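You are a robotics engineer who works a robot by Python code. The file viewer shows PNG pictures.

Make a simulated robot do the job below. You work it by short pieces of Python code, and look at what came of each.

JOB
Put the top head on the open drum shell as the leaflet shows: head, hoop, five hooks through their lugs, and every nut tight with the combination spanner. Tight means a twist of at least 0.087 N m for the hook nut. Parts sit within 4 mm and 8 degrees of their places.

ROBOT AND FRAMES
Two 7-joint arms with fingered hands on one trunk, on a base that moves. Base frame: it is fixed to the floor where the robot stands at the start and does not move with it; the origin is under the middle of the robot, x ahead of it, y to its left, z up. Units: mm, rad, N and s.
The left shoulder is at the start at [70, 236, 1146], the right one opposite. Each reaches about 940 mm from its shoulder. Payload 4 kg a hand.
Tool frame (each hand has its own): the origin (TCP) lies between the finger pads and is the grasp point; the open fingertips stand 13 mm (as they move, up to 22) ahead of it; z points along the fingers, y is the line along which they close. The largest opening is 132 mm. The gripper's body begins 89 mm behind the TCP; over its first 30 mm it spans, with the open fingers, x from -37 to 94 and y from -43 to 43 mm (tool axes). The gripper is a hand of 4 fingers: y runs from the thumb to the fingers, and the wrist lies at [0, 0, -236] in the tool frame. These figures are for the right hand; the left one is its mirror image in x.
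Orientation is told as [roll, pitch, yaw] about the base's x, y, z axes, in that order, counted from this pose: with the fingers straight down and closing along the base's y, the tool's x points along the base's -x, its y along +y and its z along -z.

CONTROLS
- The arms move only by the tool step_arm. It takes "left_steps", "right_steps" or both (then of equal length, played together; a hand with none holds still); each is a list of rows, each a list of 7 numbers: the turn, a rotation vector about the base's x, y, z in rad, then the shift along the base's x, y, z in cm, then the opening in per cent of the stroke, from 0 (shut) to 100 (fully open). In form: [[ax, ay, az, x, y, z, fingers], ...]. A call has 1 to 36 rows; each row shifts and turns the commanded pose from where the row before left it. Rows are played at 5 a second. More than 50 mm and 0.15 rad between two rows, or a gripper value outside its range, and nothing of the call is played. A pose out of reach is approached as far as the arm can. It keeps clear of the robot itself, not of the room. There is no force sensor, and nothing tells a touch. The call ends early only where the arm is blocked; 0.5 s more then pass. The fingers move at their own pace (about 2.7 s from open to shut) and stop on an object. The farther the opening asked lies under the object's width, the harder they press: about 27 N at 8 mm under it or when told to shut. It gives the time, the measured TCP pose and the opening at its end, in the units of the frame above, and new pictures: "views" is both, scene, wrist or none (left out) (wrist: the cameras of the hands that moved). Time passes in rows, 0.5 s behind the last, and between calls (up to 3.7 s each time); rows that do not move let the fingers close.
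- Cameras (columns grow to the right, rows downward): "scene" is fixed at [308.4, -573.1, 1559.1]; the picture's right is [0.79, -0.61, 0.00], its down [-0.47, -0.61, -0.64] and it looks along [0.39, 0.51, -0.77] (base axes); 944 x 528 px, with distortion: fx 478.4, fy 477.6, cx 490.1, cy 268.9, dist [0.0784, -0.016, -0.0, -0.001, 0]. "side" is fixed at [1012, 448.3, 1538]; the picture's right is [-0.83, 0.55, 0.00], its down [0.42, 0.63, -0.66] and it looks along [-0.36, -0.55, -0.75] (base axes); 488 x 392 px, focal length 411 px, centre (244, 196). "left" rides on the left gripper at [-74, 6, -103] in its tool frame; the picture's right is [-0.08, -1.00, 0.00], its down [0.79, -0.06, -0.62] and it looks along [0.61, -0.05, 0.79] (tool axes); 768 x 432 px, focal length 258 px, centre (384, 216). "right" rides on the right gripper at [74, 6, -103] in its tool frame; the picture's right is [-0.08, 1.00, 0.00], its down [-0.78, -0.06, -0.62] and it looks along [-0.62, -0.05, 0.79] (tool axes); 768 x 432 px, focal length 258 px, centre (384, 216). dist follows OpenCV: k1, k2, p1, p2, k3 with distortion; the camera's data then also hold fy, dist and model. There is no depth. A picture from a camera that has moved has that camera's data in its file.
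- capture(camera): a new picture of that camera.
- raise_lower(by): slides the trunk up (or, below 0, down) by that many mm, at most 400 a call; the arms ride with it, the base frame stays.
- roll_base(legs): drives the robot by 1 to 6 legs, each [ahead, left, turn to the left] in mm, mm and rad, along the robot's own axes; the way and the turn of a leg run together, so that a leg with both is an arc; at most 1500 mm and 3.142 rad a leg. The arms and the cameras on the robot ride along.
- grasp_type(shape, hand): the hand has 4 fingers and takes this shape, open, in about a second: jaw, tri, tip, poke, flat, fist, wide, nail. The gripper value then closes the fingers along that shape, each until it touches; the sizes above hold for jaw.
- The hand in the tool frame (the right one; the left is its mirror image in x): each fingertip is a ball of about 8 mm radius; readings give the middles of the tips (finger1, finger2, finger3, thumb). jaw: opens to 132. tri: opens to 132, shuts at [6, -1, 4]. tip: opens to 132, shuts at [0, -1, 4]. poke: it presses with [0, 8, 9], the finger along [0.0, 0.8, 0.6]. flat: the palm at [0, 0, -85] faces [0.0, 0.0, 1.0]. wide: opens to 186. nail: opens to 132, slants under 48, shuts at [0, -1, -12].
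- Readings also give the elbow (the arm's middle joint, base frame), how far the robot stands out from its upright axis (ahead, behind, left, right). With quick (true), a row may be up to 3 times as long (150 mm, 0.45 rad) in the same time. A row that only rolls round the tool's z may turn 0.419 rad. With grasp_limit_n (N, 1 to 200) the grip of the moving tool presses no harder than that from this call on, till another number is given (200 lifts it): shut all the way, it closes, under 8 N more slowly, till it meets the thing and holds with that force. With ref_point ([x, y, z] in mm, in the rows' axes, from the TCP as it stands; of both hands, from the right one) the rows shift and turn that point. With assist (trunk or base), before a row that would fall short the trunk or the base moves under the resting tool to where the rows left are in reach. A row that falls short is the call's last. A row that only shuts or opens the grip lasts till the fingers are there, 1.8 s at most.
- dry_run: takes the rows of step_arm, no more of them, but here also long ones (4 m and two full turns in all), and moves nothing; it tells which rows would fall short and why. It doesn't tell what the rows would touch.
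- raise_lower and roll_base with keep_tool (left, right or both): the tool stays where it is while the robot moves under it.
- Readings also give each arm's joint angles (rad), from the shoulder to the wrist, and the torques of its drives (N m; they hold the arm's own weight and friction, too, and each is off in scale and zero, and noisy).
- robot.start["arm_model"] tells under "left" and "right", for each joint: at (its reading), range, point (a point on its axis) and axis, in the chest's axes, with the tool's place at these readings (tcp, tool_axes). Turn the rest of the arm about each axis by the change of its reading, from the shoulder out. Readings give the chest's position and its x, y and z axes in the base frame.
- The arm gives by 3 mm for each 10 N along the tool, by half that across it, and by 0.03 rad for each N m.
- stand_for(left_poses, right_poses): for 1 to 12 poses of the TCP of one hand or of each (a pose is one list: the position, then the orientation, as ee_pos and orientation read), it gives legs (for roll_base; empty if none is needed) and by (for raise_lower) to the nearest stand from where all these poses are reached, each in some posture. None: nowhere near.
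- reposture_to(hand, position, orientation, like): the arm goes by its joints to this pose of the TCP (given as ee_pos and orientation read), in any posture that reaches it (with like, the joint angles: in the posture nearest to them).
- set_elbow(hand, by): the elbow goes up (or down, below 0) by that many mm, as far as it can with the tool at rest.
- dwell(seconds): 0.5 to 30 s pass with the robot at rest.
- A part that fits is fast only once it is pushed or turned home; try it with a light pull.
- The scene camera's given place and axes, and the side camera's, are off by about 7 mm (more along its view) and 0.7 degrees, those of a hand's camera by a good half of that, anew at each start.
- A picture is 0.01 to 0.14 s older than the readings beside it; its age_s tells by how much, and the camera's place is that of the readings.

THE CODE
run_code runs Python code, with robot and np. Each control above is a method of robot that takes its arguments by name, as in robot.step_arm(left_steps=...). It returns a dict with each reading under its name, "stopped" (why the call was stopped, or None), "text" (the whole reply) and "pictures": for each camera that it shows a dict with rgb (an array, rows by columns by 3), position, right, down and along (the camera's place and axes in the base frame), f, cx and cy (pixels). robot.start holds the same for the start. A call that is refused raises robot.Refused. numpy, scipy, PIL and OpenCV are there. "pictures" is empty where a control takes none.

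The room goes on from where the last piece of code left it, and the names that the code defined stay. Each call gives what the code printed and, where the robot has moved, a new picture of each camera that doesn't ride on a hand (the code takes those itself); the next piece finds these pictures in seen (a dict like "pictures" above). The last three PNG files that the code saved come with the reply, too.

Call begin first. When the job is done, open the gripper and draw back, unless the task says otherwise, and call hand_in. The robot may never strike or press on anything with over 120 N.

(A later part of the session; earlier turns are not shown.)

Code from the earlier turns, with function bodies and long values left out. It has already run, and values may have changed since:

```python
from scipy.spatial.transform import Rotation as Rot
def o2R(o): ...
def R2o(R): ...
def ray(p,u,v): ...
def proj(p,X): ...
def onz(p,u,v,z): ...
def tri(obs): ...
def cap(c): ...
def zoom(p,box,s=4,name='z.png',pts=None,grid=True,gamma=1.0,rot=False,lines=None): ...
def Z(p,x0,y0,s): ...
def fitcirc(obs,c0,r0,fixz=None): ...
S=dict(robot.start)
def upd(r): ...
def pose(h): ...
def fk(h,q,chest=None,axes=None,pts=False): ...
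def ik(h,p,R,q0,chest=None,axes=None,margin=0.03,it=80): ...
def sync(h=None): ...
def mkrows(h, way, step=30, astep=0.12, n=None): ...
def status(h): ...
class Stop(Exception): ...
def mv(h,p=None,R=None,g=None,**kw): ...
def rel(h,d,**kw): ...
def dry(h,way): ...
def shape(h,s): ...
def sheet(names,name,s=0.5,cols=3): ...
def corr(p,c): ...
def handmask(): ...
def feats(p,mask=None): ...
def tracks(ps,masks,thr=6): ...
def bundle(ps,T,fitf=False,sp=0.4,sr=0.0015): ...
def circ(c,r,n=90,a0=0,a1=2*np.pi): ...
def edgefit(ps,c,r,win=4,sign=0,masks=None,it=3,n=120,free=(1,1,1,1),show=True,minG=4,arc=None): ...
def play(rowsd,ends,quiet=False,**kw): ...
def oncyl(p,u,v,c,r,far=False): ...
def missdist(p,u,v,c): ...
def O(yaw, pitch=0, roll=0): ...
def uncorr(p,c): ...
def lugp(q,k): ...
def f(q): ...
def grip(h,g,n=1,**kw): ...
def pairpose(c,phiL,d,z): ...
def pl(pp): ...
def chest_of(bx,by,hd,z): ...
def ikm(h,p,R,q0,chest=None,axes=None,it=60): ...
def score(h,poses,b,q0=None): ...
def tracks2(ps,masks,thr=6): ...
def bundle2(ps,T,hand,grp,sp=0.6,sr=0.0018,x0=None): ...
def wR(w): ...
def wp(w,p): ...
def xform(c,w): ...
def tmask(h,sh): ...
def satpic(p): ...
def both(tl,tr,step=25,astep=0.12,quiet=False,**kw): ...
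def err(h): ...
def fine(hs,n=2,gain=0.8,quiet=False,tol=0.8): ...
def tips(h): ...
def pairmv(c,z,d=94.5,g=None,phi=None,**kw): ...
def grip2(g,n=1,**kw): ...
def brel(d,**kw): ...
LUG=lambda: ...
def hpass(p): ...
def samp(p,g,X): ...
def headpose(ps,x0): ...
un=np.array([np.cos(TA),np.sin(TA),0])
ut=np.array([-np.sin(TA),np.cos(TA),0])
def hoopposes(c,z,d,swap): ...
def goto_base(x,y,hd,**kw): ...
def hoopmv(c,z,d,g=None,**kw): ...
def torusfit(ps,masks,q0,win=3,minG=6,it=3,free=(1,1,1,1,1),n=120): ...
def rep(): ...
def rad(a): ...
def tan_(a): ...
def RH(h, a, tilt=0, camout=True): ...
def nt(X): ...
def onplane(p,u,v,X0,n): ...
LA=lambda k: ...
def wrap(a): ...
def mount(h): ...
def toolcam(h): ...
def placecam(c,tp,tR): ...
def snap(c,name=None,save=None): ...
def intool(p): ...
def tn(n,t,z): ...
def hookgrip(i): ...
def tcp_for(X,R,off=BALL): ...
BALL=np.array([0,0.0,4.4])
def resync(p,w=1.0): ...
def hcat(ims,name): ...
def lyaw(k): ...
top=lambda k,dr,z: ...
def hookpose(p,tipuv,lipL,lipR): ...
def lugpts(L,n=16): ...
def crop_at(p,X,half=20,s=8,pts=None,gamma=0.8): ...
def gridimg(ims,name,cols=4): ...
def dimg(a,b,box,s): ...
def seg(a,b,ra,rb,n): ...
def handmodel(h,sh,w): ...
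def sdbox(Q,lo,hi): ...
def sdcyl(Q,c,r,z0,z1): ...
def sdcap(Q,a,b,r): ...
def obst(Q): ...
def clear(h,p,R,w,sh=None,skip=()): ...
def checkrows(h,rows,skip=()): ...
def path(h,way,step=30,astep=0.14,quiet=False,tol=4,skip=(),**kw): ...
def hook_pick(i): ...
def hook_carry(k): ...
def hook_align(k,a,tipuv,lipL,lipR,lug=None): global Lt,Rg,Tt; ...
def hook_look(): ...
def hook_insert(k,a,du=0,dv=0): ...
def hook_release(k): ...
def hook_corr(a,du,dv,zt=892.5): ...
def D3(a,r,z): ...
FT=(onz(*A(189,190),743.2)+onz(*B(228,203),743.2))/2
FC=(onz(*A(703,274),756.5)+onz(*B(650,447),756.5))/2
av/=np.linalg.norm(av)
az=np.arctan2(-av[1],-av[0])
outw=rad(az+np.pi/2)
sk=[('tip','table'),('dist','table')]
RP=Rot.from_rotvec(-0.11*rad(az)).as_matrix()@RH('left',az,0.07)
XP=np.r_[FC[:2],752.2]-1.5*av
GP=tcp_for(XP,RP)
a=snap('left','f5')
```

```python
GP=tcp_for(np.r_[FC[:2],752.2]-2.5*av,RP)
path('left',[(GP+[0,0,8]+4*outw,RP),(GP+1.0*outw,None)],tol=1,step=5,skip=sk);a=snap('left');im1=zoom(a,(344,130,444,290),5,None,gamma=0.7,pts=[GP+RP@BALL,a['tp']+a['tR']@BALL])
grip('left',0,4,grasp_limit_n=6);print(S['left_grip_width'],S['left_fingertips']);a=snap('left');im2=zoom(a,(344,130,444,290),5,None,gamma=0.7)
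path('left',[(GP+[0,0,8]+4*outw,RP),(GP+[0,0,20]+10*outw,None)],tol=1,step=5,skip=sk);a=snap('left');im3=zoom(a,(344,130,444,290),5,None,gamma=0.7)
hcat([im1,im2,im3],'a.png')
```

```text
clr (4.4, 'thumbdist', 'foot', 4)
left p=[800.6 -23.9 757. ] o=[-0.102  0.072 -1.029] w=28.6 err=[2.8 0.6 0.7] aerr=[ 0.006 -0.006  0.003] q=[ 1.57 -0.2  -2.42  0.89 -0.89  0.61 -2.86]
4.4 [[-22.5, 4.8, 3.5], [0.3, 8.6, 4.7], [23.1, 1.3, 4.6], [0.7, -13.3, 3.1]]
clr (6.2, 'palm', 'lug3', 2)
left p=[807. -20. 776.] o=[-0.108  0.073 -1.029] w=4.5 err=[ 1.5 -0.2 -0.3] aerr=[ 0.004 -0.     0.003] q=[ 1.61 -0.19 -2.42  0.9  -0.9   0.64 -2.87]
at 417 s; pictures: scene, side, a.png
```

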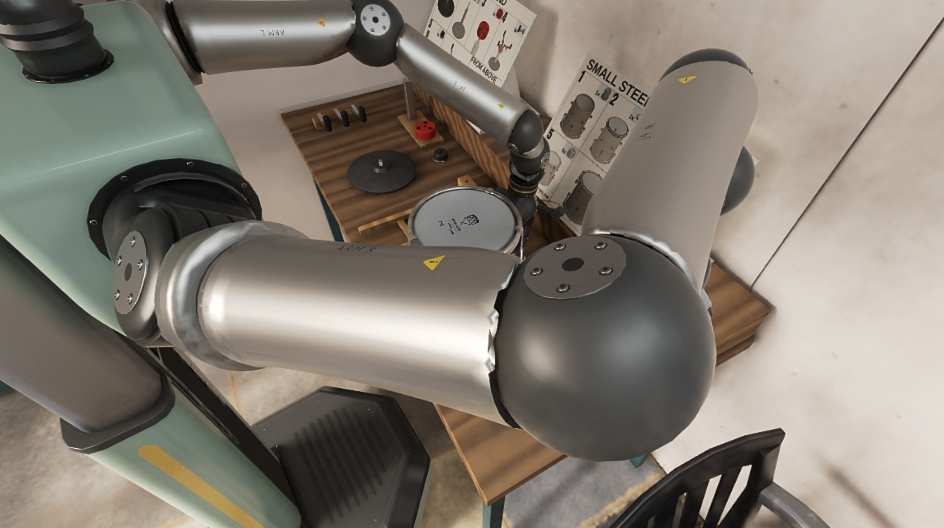

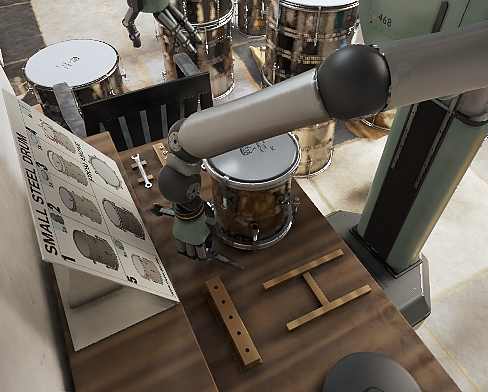

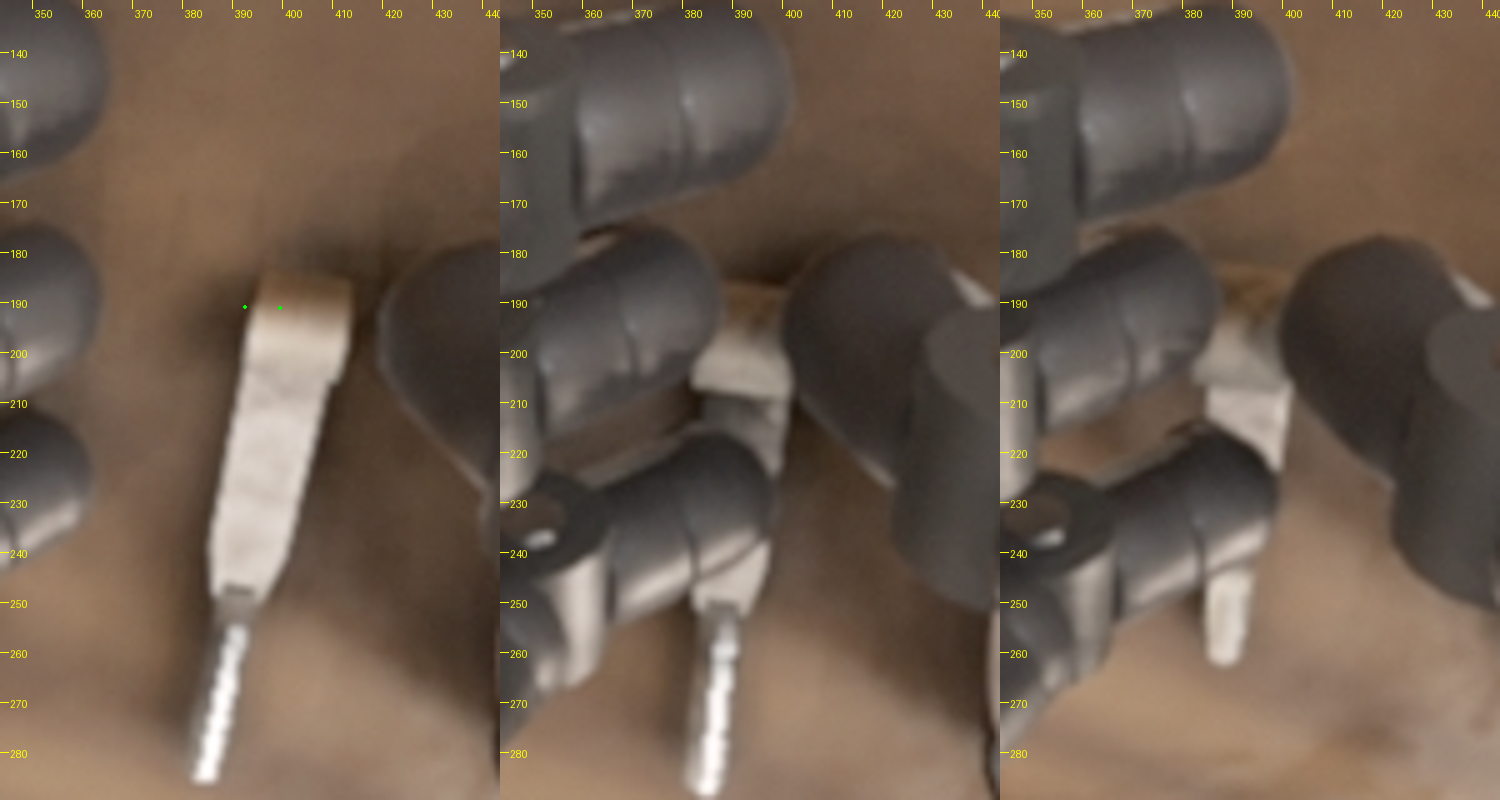

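```python
path('left',[(GP+[0,0,50]+18*outw+5*av,RP),(GP+[0,0,95]+22*outw+25*av,None),(GP+[0,0,150]+24*outw+25*av,None)],tol=2,step=6);robot.dwell(seconds=1)
a=snap('left');im1=zoom(a,(344,100,444,260),5,None,gamma=0.7)
path('left',[(GP+[0,0,330]+24*outw+25*av,O(az))],tol=2,step=15);robot.dwell(seconds=1)
a=snap('left');im2=zoom(a,(344,100,444,260),5,None,gamma=0.7)
hcat([im1,im2],'a.png')
```

```text
REFUSED clearance (1.3, 'thumb', 'lug3', 13)
Traceback (most recent call last):
  File "code87", line 2, in <module>
    path('left',[(GP+[0,0,50]+18*outw+5*av,RP),(GP+[0,0,95]+22*outw+25*av,None),(GP+[0,0,150]+24*outw+25*av,None)],tol=2,step=6);robot.dwell(seconds=1)
    ~~~~^^^^^^^^^^^^^^^^^^^^^^^^^^^^^^^^^^^^^^^^^^^^^^^^^^^^^^^^^^^^^^^^^^^^^^^^^^^^^^^^^^^^^^^^^^^^^^^^^^^^^^^^^^^^^^^^^^^^^^^^
  File "code63", line 67, in path
    if c[0]<tol:print('REFUSED clearance',c);raise Stop()
                                             ^^^^^^^^^^^^
Stop
at 417 s; pictures: none, as the robot has not moved
```

```python
path('left',[(GP+[0,0,50]+22*outw+3*av,RP),(GP+[0,0,95]+32*outw+18*av,None),(GP+[0,0,150]+36*outw+18*av,None)],tol=2,step=6);robot.dwell(seconds=1)
a=snap('left');im1=zoom(a,(344,100,444,260),5,None,gamma=0.7)
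path('left',[(GP+[0,0,250]+40*outw+18*av,RP),(GP+[0,0,330]+30*outw+18*av,O(az))],tol=2,step=15);robot.dwell(seconds=1)
a=snap('left');im2=zoom(a,(344,100,444,260),5,None,gamma=0.7)
hcat([im1,im2],'a.png')
```

```text
clr (9.7, 'palm', 'lug3', 0)
left p=[819.2   9.6 906.3] o=[-0.108  0.073 -1.032] w=4.3 err=[0.8 0.5 0. ] aerr=[ 0.004 -0.     0.   ] q=[ 1.89 -0.07 -2.33  1.12 -1.01  0.73 -2.9 ]
left p=[ 816.     6.4 1085.9] o=[ 0.005  0.    -1.028] w=4.3 err=[ 2.7  0.4 -0.4] aerr=[ 0.003 -0.004 -0.003] q=[ 2.22  0.   -2.2   1.27 -1.17  0.79 -2.9 ]
at 428 s; pictures: scene, side, a.png
```

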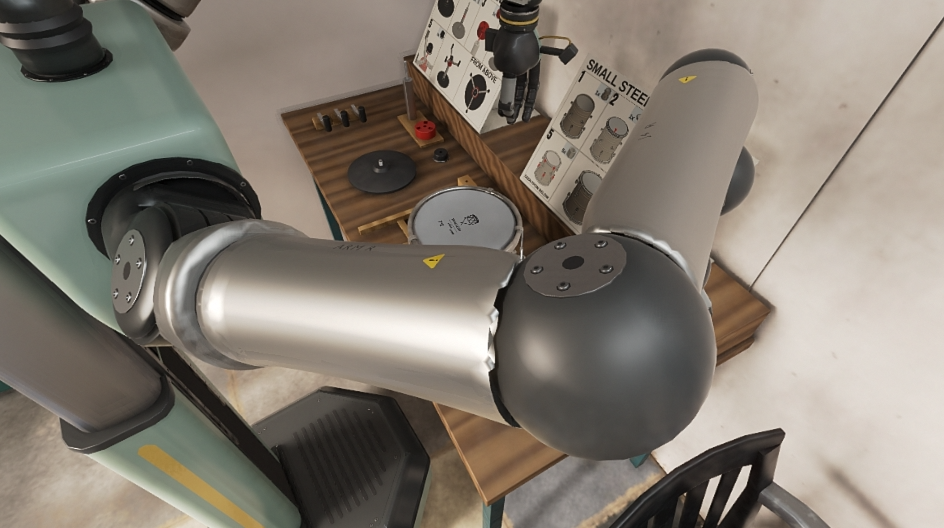

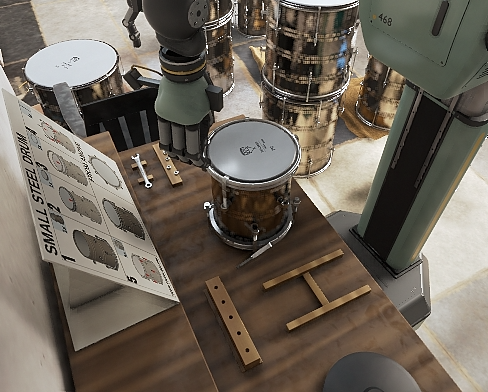

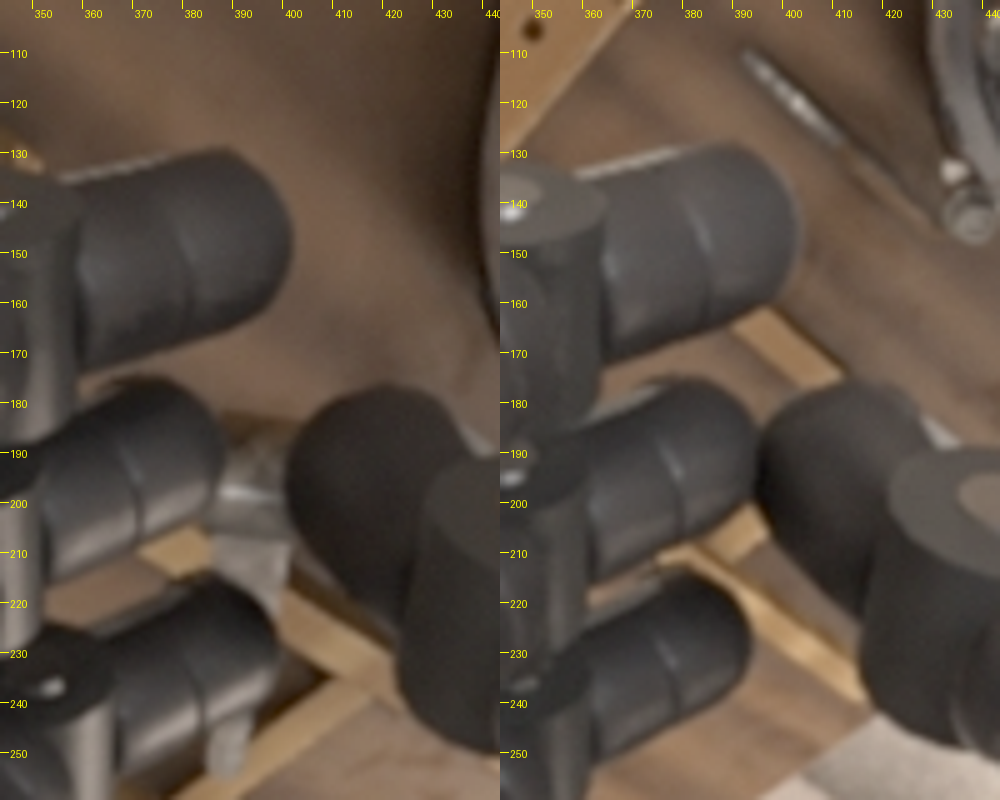

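```python
upd(robot.dwell(seconds=0.5));print(S['left_grip_width'],S['left_fingertips'])
sd=snap('side');print(onz(sd,237,266,743),onz(sd,272,244,743));zoom(sd,(200,215,320,295),6,'c.png',gamma=0.7)
grip('left',60,2)
path('left',[([780,120,1050],O(0.4)),(D3(70,215,980),RH('left',1.2,0.1)),(D3(70,190,820),RH('left',1.2,0.2))],quiet=True);robot.dwell(seconds=0.5)
a=snap('left','g1');im1=zoom(a,(274,100,514,230),4,None,gamma=0.7)
mv('left',D3(85,200,830),RH('left',1.8,0.25));robot.dwell(seconds=0.5)
b=snap('left','g2');im2=zoom(b,(294,100,534,230),4,None,gamma=0.7)
gridimg([im1,im2],'a.png',1)
```

```text
0.1 [[-23.0, 1.3, 3.7], [-0.1, 5.7, 6.1], [22.9, 1.2, 4.4], [-0.9, -8.7, 3.2]]
[755.857  34.944 743.   ] [655.661  30.228 743.   ]
left p=[675.2 136.5 828.3] o=[0.009 0.247 1.803] w=78.1 err=[ 2.1 -0.1 -1.7] aerr=[0.001 0.009 0.001] q=[ 1.67  0.78 -2.04  2.06 -0.93 -0.1  -0.09]
at 438 s; pictures: scene, side, c.png, a.png
```

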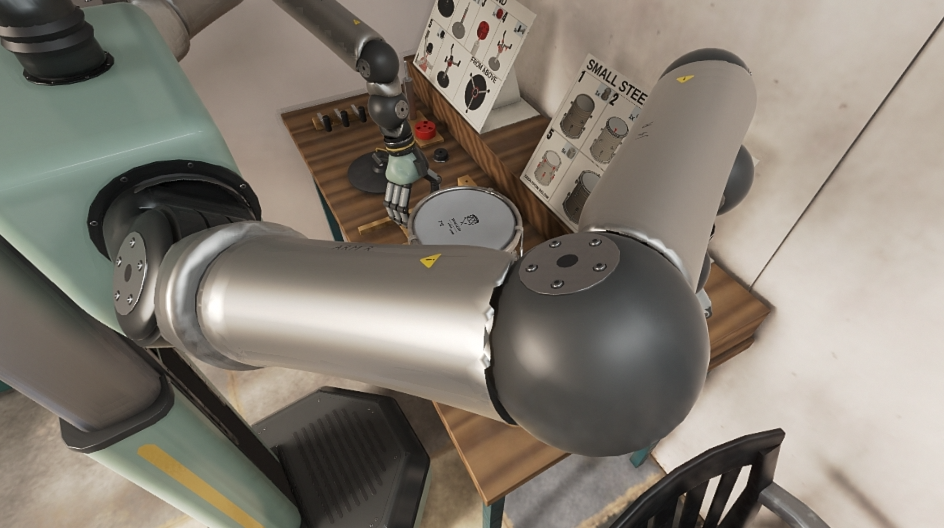

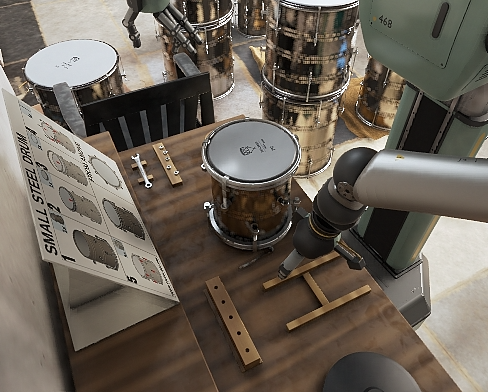

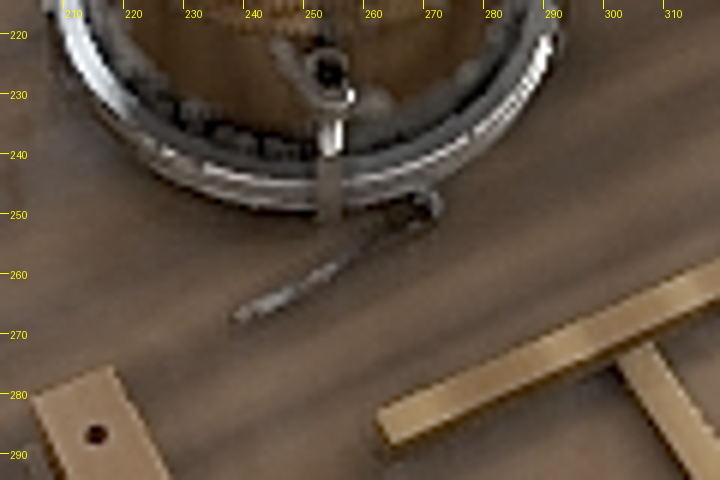

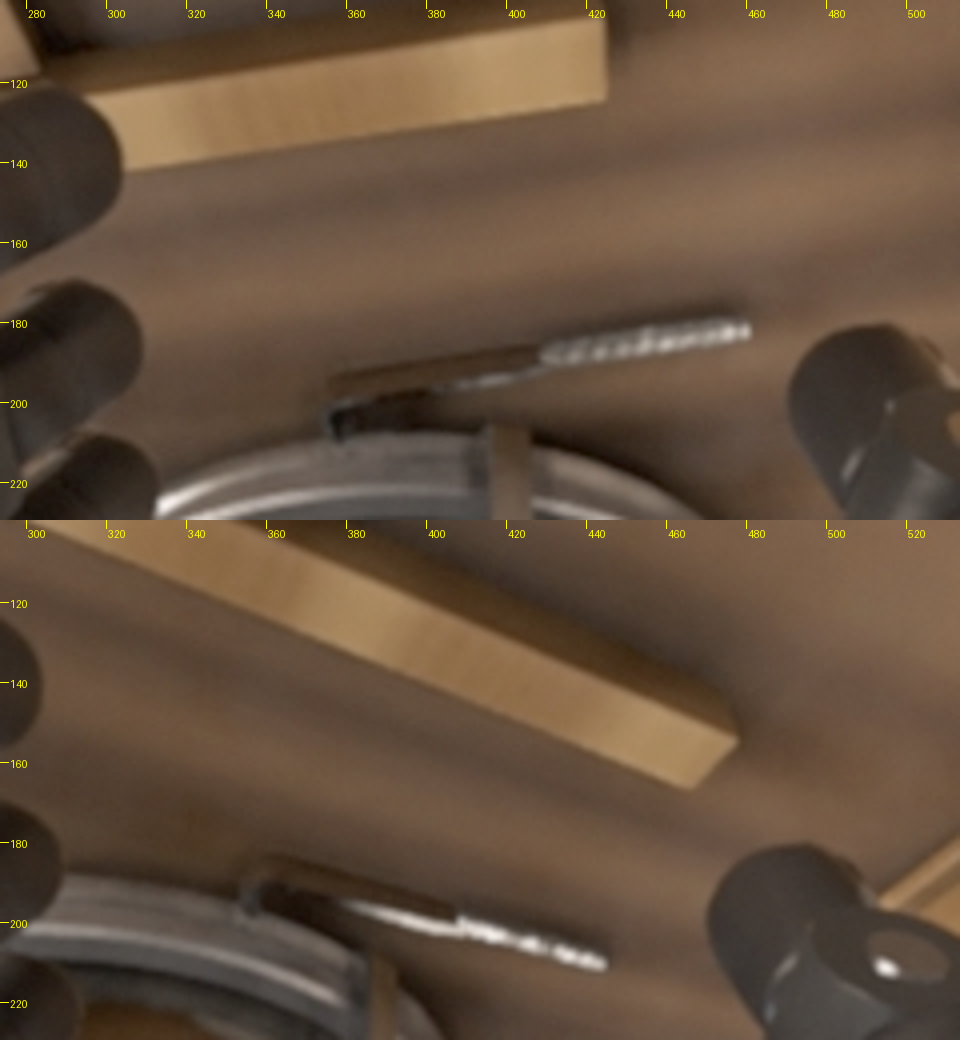

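```python
A=Z(a,274,100,4);B=Z(b,294,100,4)
for uv1,uv2 in[((748,328),(604,444)),((542,355),(458,402)),((332,410),(245,378))]:
    print(tri([A(*uv1),B(*uv2)]),onz(*A(*uv1),744.3),onz(*B(*uv2),744.3))
FT=(onz(*A(748,328),744.3)+onz(*B(604,444),744.3))/2;FJ=(onz(*A(542,355),744.3)+onz(*B(458,402),744.3))/2
av=(FT-FJ)/np.linalg.norm(FT-FJ);az=np.arctan2(av[1],av[0]);print(np.degrees(az))
for tl in[0.1,0.2,0.3,0.4]:
    R_=RH('left',az,tl);X=np.r_[(FT-9*av)[:2],750.2]
    print(tl,clear('left',tcp_for(X,R_),R_,16,'tip',skip=sk),clear('left',tcp_for(X,R_),R_,5,'tip',skip=sk),clear('left',tcp_for(X+[50,10,0],R_),R_,5,'tip',skip=sk))
for n_ in[735,750,765]:
    print(n_,[(t_,clear('left',tn(n_,t_,754.5),O(np.pi+az),16,'jaw',skip=sk)) for t_ in[140,155,170]])
```

```text
(array([762.868,  43.06 , 742.937]), [array([-0. , -0.2]), array([-0. ,  0.1])]) [762.733  44.21  744.3  ] [761.863  44.715 744.3  ]
(array([719.992,  49.634, 745.64 ]), [array([0. , 0.2]), array([ 0.1, -0.2])]) [719.803  48.593 744.3  ] [720.634  47.975 744.3  ]
(array([669.254,  43.488, 745.241]), [array([0.1, 2. ]), array([ 0.7, -1.8])]) [669.703  45.043 744.3  ] [669.306  39.794 744.3  ]
-5.188938146071807
0.1 (1.6, 'sparetip', 'hrest') (-12.3, 'sparetip', 'hrest') (-22.0, 'sparedist', 'rack')
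0.2 (3.7, 'sparetip', 'hrest') (-10.1, 'sparetip', 'hrest') (-24.5, 'sparedist', 'rack')
0.3 (5.5, 'sparetip', 'hrest') (-7.9, 'sparetip', 'hrest') (-26.6, 'cam', 'leaflet')
0.4 (3.5, 'cam', 'shelf') (-5.7, 'sparetip', 'hrest') (-33.0, 'cam', 'shelf')
735 [(140, (-14.6, 'fin', 'shell')), (155, (-2.8, 'fin', 'shell')), (170, (-2.5, 'fin', 'low3'))]
750 [(140, (-11.7, 'cam', 'shell')), (155, (3.2, 'cam', 'shell')), (170, (12.4, 'fin', 'low3'))]
765 [(140, (-8.8, 'cam', 'shell')), (155, (5.7, 'cam', 'shell')), (170, (6.6, 'fintip', 'rack'))]
at 438 s; pictures: none, as the robot has not moved
```

```python
RD=RH('left',1.15,0.33);XD=np.r_[(FJ+16*av)[:2],755.5];BD=np.array([0,-0.7,3.8]);GD=XD-RD@BD
for d in[0,20,40,55]:print(d,clear('left',GD+d*av,RD,15,'tip',skip=sk))
mv('left',D3(75,215,900),RH('left',1.3,0.25),100,quiet=True);grip('left',100,2)
shape('left','tip');grip('left',2.5,4);print(S['left_grip_width'],S['left_fingertips'])
_hm=handmodel
def handmodel(h,sh,w):return _hm(h,sh,max(w,14.1) if NOSQ and sh=='tip' else w)
NOSQ=True
path('left',[(GD+[15,30,70],RD),(GD+[0,0,15],None)],step=15);robot.dwell(seconds=0.5)
a=snap('left');resync(a);zoom(a,(274,130,514,230),4,'a.png',gamma=0.7,pts=[FT,FJ,np.r_[XD[:2],744.3]])
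```

```text
0 (3.6, 'sparetip', 'hrest')
20 (2.7, 'sparetip', 'hrest')
40 (1.8, 'sparetip', 'hrest')
55 (1.1, 'sparetip', 'hrest')
3.5 [[-23.2, 101.6, -12.5], [-0.3, 9.6, 5.2], [23.5, 98.8, -9.4], [-0.6, -10.4, 3.8]]
clr (10.6, 'box', 'flange', 12)
left p=[737.4  47.6 773.2] o=[0.003 0.327 1.148] w=3.5 err=[ 1.4 -0.6 -0.9] aerr=[ 0.004  0.001 -0.003] q=[ 1.55  0.42 -2.06  1.52 -0.85  0.25 -0.81]
at 452 s; pictures: scene, side, a.png
```

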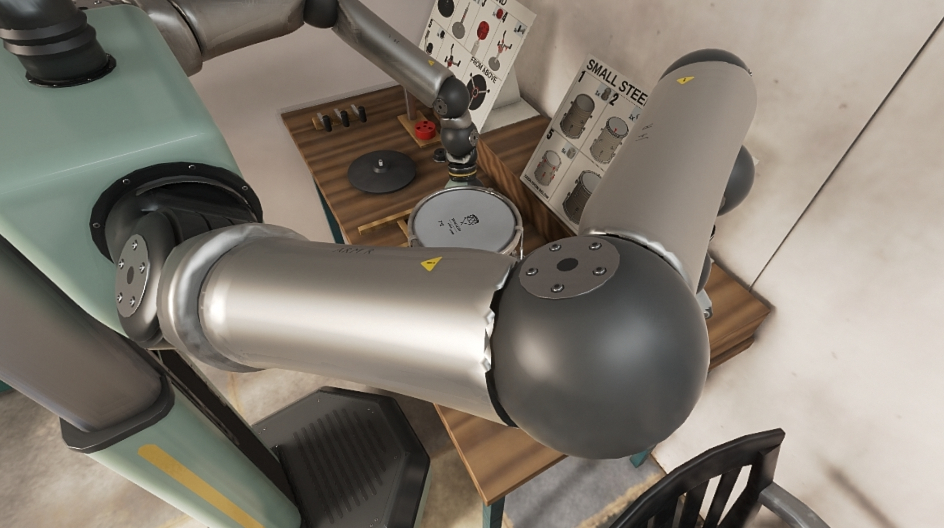

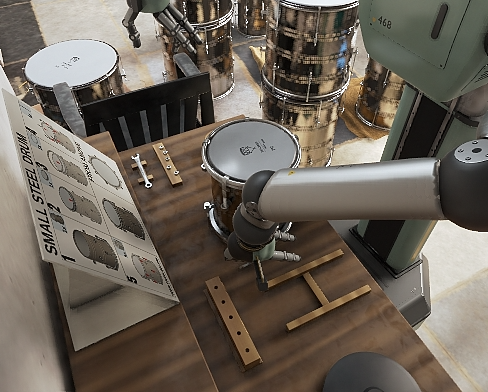

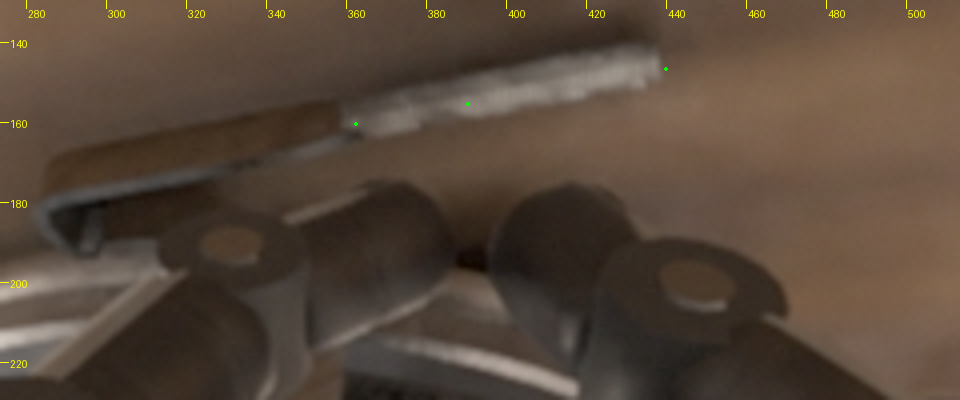

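```python
sk2=sk+[('spare','hrest')]
mv('left',GD-[0,0,0.8],RD,step=4,skip=sk2,tol=0);a=snap('left');im1=zoom(a,(254,140,494,240),4,None,gamma=0.7)
rel('left',15*av+[0,1,0],step=4,skip=sk2,tol=0);a=snap('left');im2=zoom(a,(254,140,494,240),4,None,gamma=0.7)
gridimg([im1,im2],'a.png',1)
```

```text
clr (12.9, 'box', 'flange', 0)
left p=[736.   49.  760.2] o=[0.003 0.329 1.148] w=4.2 err=[-0.   0.8  1.9] aerr=[ 0.002  0.002 -0.003] q=[ 1.52  0.41 -2.07  1.5  -0.83  0.24 -0.83]
clr (13.5, 'thumb', 'rack', 3)
left p=[750.9  48.  759.6] o=[0.005 0.329 1.146] w=3.0 err=[-0.1  0.1  1.3] aerr=[ 0.003  0.004 -0.006] q=[ 1.52  0.39 -2.07  1.44 -0.84  0.28 -0.85]
at 454 s; pictures: scene, side, a.png
```

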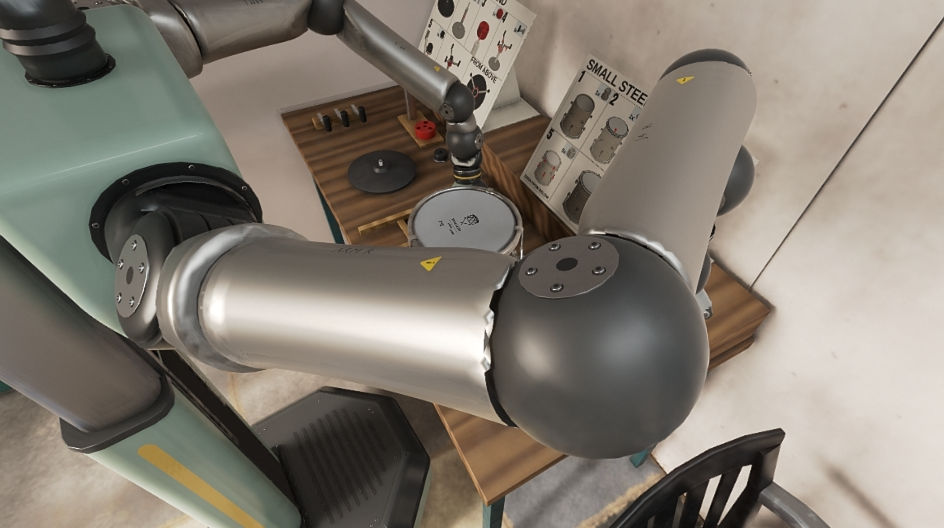

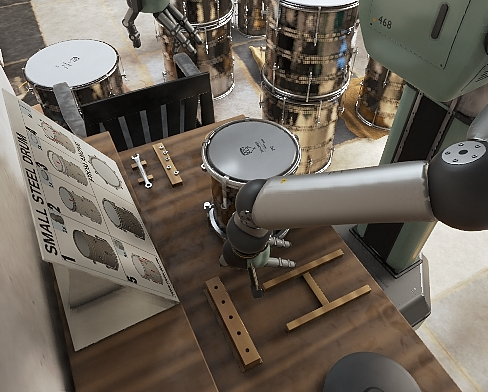

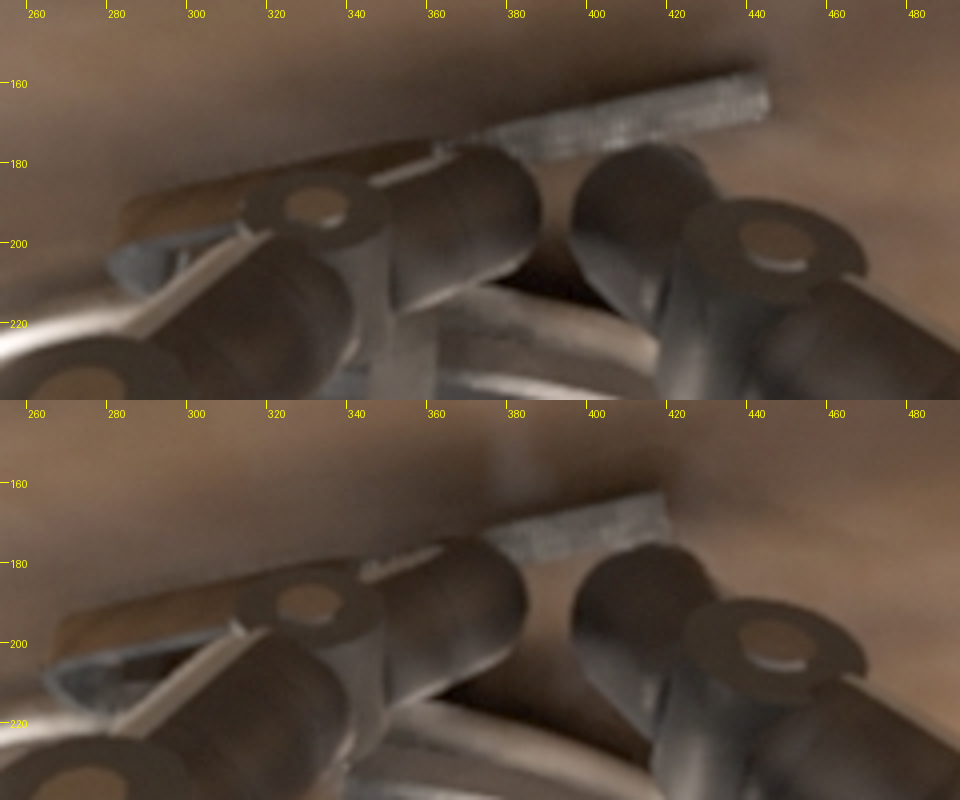

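```python
rel('left',[0,0,6],skip=sk2,tol=0,quiet=True);rel('left',-11*av,skip=sk2,tol=0,quiet=True)
rel('left',[0,0,-8],step=3,skip=sk2,tol=-1);a=snap('left');im1=zoom(a,(254,140,494,240),4,None,gamma=0.7);print(S['left_fingertips'])
rel('left',15*av+[0,1,0],step=4,skip=sk2,tol=-1);a=snap('left');im2=zoom(a,(254,140,494,240),4,None,gamma=0.7);print(S['left_fingertips'])
gridimg([im1,im2],'a.png',1)
```

```text
left p=[741.1  50.1 760.1] o=[0.003 0.329 1.146] w=5.1 err=[1.1 1.2 3.8] aerr=[ 0.002  0.002 -0.005] q=[ 1.52  0.41 -2.07  1.48 -0.83  0.25 -0.84]
[[-22.6, 103.8, -11.8], [0.2, 8.9, 3.9], [22.8, 101.3, -10.5], [1.3, -11.8, 2.9]]
clr (9.8, 'thumb', 'rack', 3)
left p=[754.4  48.8 759. ] o=[0.006 0.332 1.149] w=3.4 err=[-0.5  0.3  2.7] aerr=[ 0.     0.006 -0.003] q=[ 1.53  0.37 -2.11  1.42 -0.8   0.3  -0.85]
[[-23.4, 102.3, -11.8], [-0.3, 8.0, 3.6], [22.8, 101.3, -10.5], [0.3, -10.7, 2.9]]
at 458 s; pictures: scene, side, a.png
```

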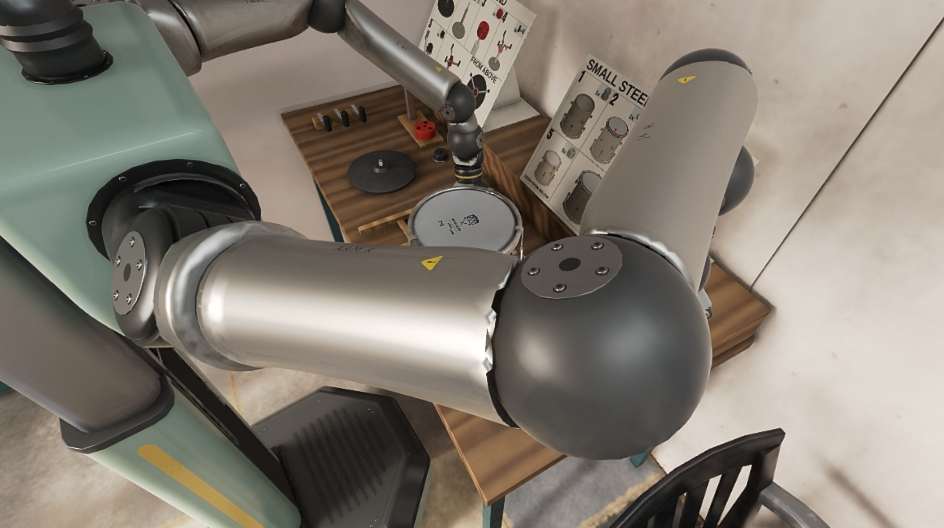

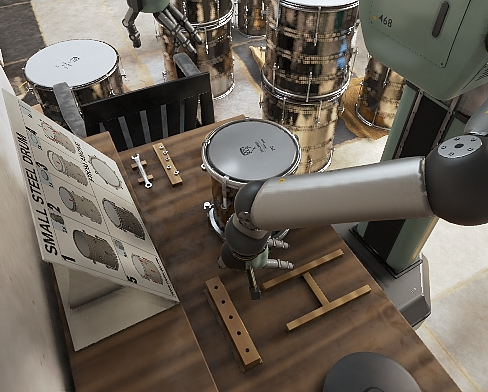

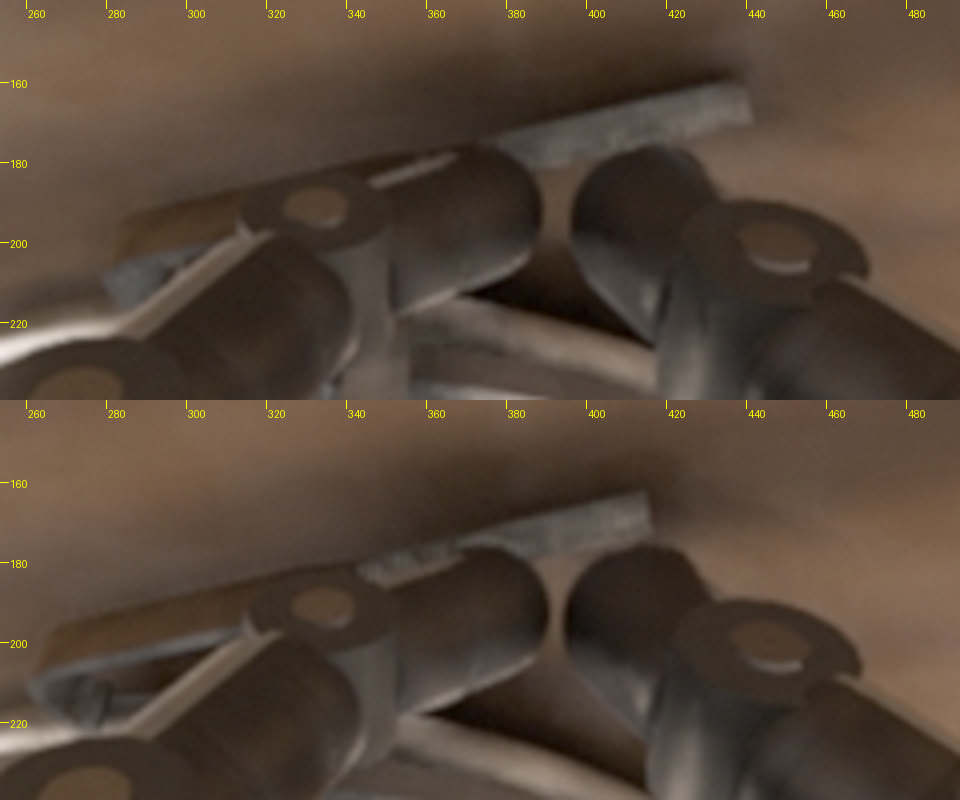

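```python
rel('left',[0,0,15],skip=sk2,tol=-1,quiet=True)
path('left',[([775,70,830],RH('left',1.0,0.3),12),([775,60,830],RH('left',az,0.25))],quiet=True);grip('left',12,2)
mv('left',[757,45,790],quiet=True);robot.dwell(seconds=0.5)
a=snap('left');resync(a);zoom(a,(334,110,454,260),6,'a.png',gamma=0.7,pts=[FT,FJ])
```

```text
at 463 s; pictures: scene, side, a.png
```

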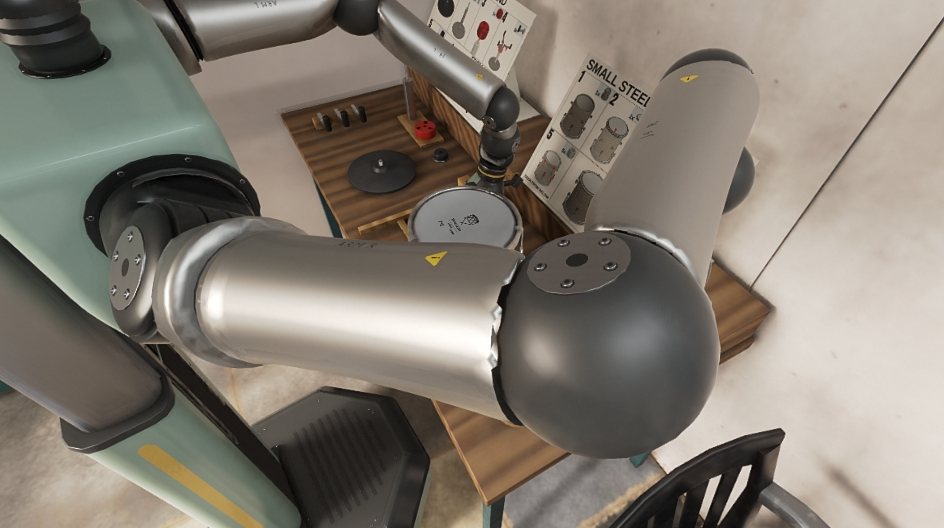

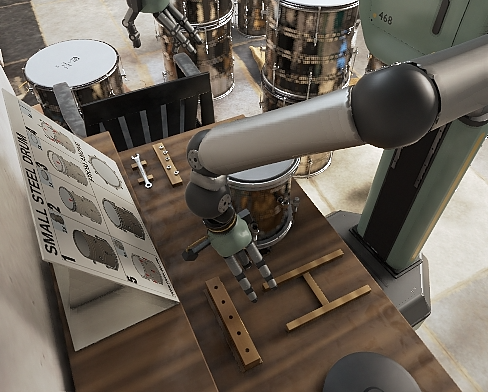

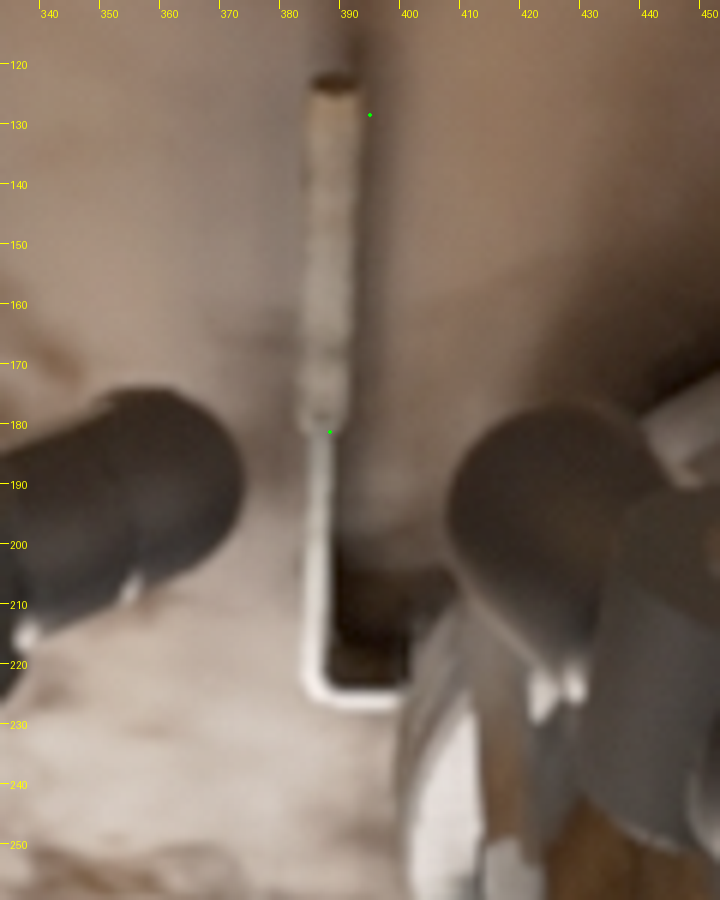

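```python
A=Z(a,334,110,6);FT=onz(*A(334,84),744.0);FJ=onz(*A(322,428),744.3);av=(FT-FJ)*[1,1,0];av/=np.linalg.norm(av);az=np.arctan2(av[1],av[0]);print(FT,FJ,np.degrees(az),nt(FT))
def drag(X,d,R_):
    G_=tcp_for(np.r_[X[:2],750.2],R_)
    path('left',[(G_+[0,0,15],R_,12),(G_,None)],step=6,skip=sk2,tol=1,quiet=True)
    a=snap('left');im1=zoom(a,(354,140,434,250),4,None,gamma=0.7)
    grip('left',0,3,grasp_limit_n=6);print(S['left_grip_width'],S['left_fingertips'],err('left')[0])
    rel('left',d,step=4,skip=sk2,tol=1);a=snap('left');im2=zoom(a,(354,140,434,250),4,None,gamma=0.7)
    grip('left',12,2);rel('left',[0,0,25],skip=sk2,tol=1,quiet=True);a=snap('left');im3=zoom(a,(334,100,454,250),5,None,gamma=0.7)
    hcat([im3,im1,im2],'a.png');return a
a=drag(FT-17*av,21*un+6*ut,RH('left',az,0.25))
```

```text
[765.373  47.823 744.   ] [720.849  49.223 744.3  ] -1.8006146134643648 [751.211 154.158 744.   ]
0.2 [[-23.0, 93.5, -5.2], [0.4, 3.4, 4.8], [23.4, 92.5, -3.8], [-1.1, -7.2, 3.6]] [ 2.952 -1.124  1.131]
clr (2.8, 'cam', 'shelf', 5)
left p=[771.5  53.3 755.9] o=[ 0.001  0.25  -0.035] w=0.2 err=[0.4 1.1 1.6] aerr=[ 0.001 -0.    -0.004] q=[ 1.54  0.01 -2.26  1.01 -1.07  0.55 -2.07]
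at 471 s; pictures: scene, side, a.png
```

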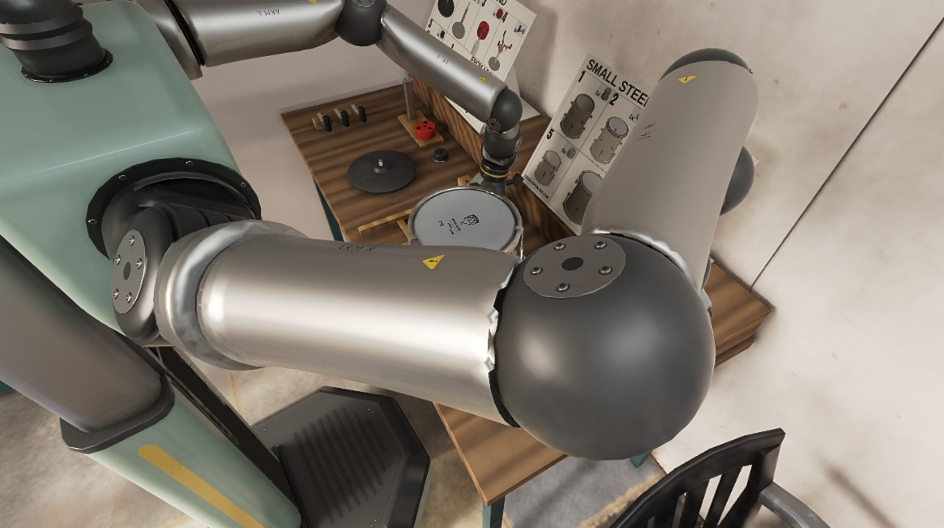

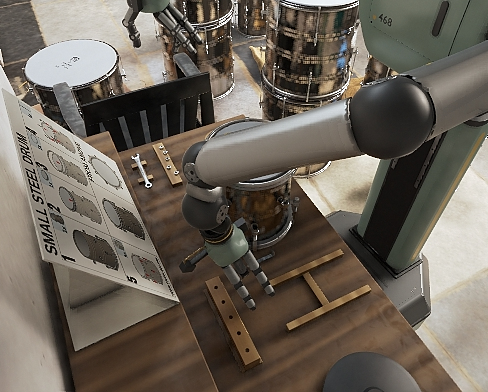

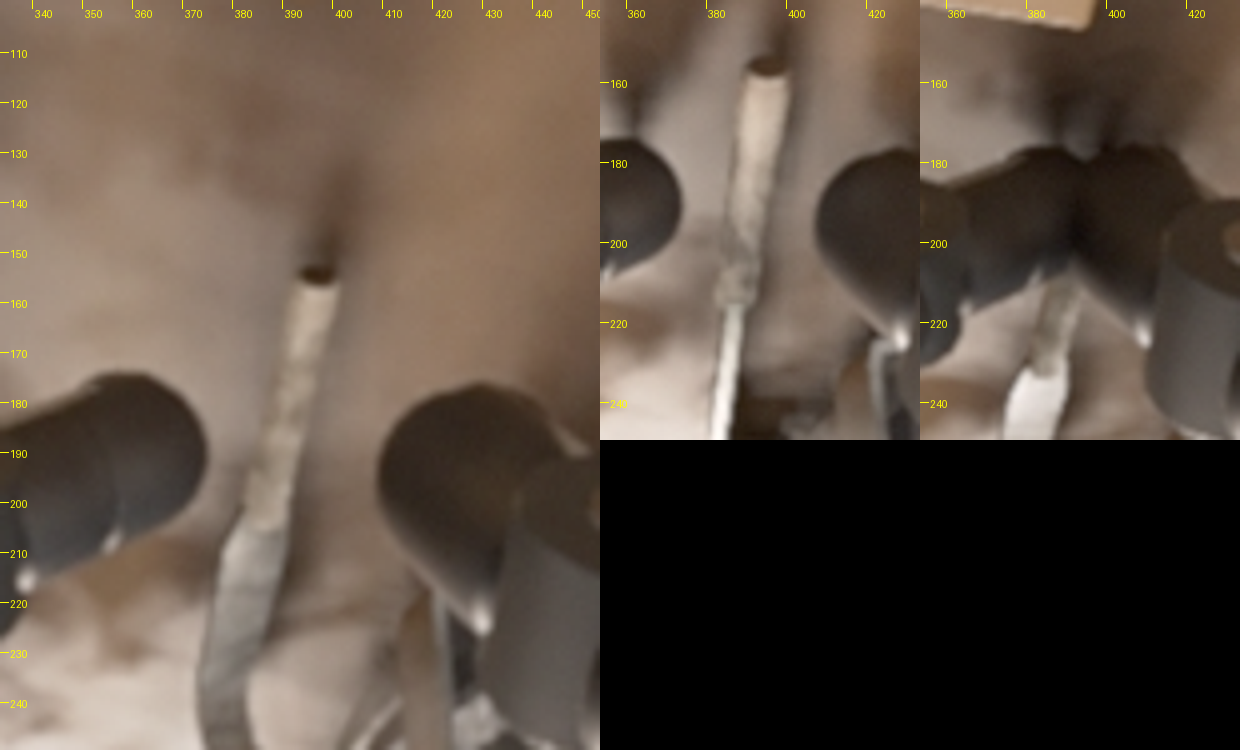

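```python
path('left',[([770,70,830],None,30),([730,90,830],RH('left',1.0,0.25)),([705,85,800],RH('left',1.45,0.33))],quiet=True);robot.dwell(seconds=0.5)
b=snap('left');resync(b);zoom(b,(274,100,534,230),4,'a.png',gamma=0.7)
```

```text
at 475 s; pictures: scene, side, a.png
```

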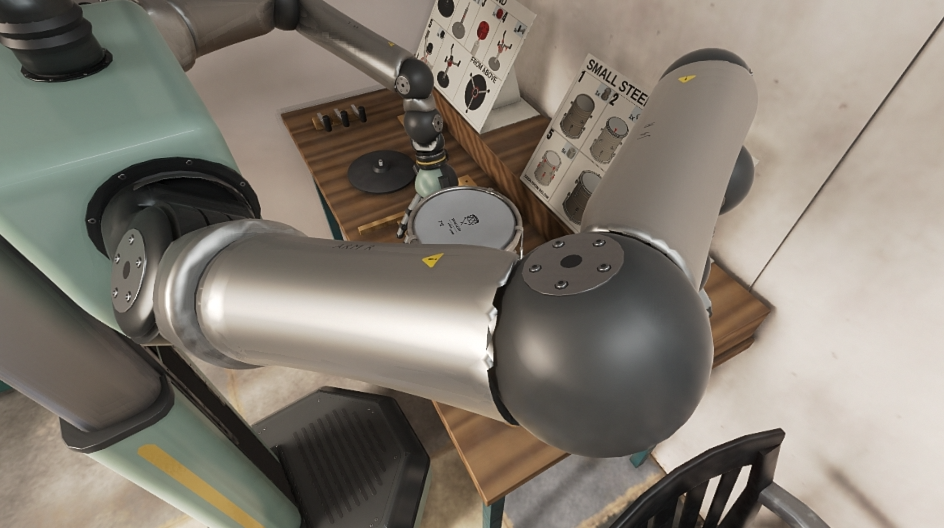

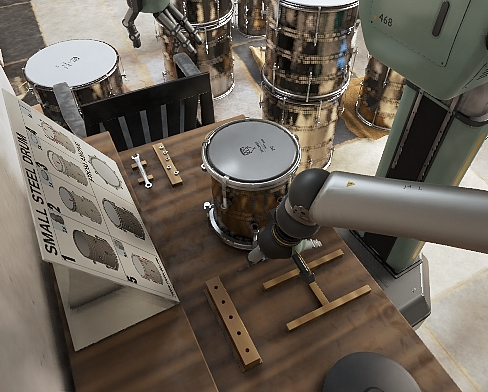

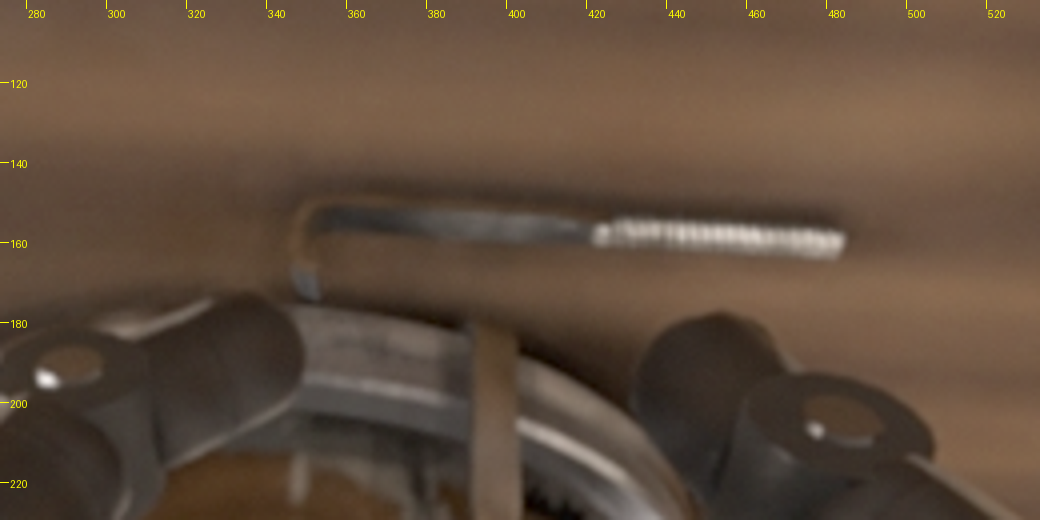

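```python
B=Z(b,274,100,4);A=Z(a,334,100,5)
print(tri([B(843,243),A(317,274)]),tri([B(595,235),A(266,528)]))
FT=onz(*B(843,243),743.2);FJ=onz(*B(595,235),743.8);FC=onz(*B(307,283),756.0);FE=onz(*B(315,215),744.5);print(FT,FJ,FC,FE)
av=(FT-FJ)*[1,1,0];av/=np.linalg.norm(av);az=np.arctan2(av[1],av[0]);print(np.degrees(az))
RD=RH('left',az+np.pi/2,0.42);XD=np.r_[FC[:2],755.0];GD=tcp_for(XD,RD)
print(clear('left',GD,RD,18,skip=sk2))
path('left',[(GD+[5,12,40],RD,14),(GD+[0,0,18],None)],step=12,tol=2);robot.dwell(seconds=0.5)
a=snap('left');resync(a);zoom(a,(324,120,524,230),5,'a.png',gamma=0.7,pts=[FT,FJ,FC,FE])
```

```text
(array([768.169,  49.866, 744.623]), [array([ 0.1, -0.1]), array([0.1, 0.1])]) (array([724.91 ,  53.802, 745.836]), [array([-0.2,  0.4]), array([-0.3, -0.4])])
[768.804  48.346 743.2  ] [725.296  52.171 743.8  ] [676.158  54.596 756.   ] [677.176  59.01  744.5  ]
-5.025072917366491
(8.4, 'fintip', 'foot')
clr (7.9, 'box', 'flange', 5)
left p=[675.   57.8 776. ] o=[0.001 0.415 1.482] w=17.2 err=[-0.4  1.4 -0.8] aerr=[ 0.005  0.    -0.001] q=[ 1.32  0.7  -1.79  1.85 -0.88 -0.08 -0.56]
at 477 s; pictures: scene, side, a.png
```

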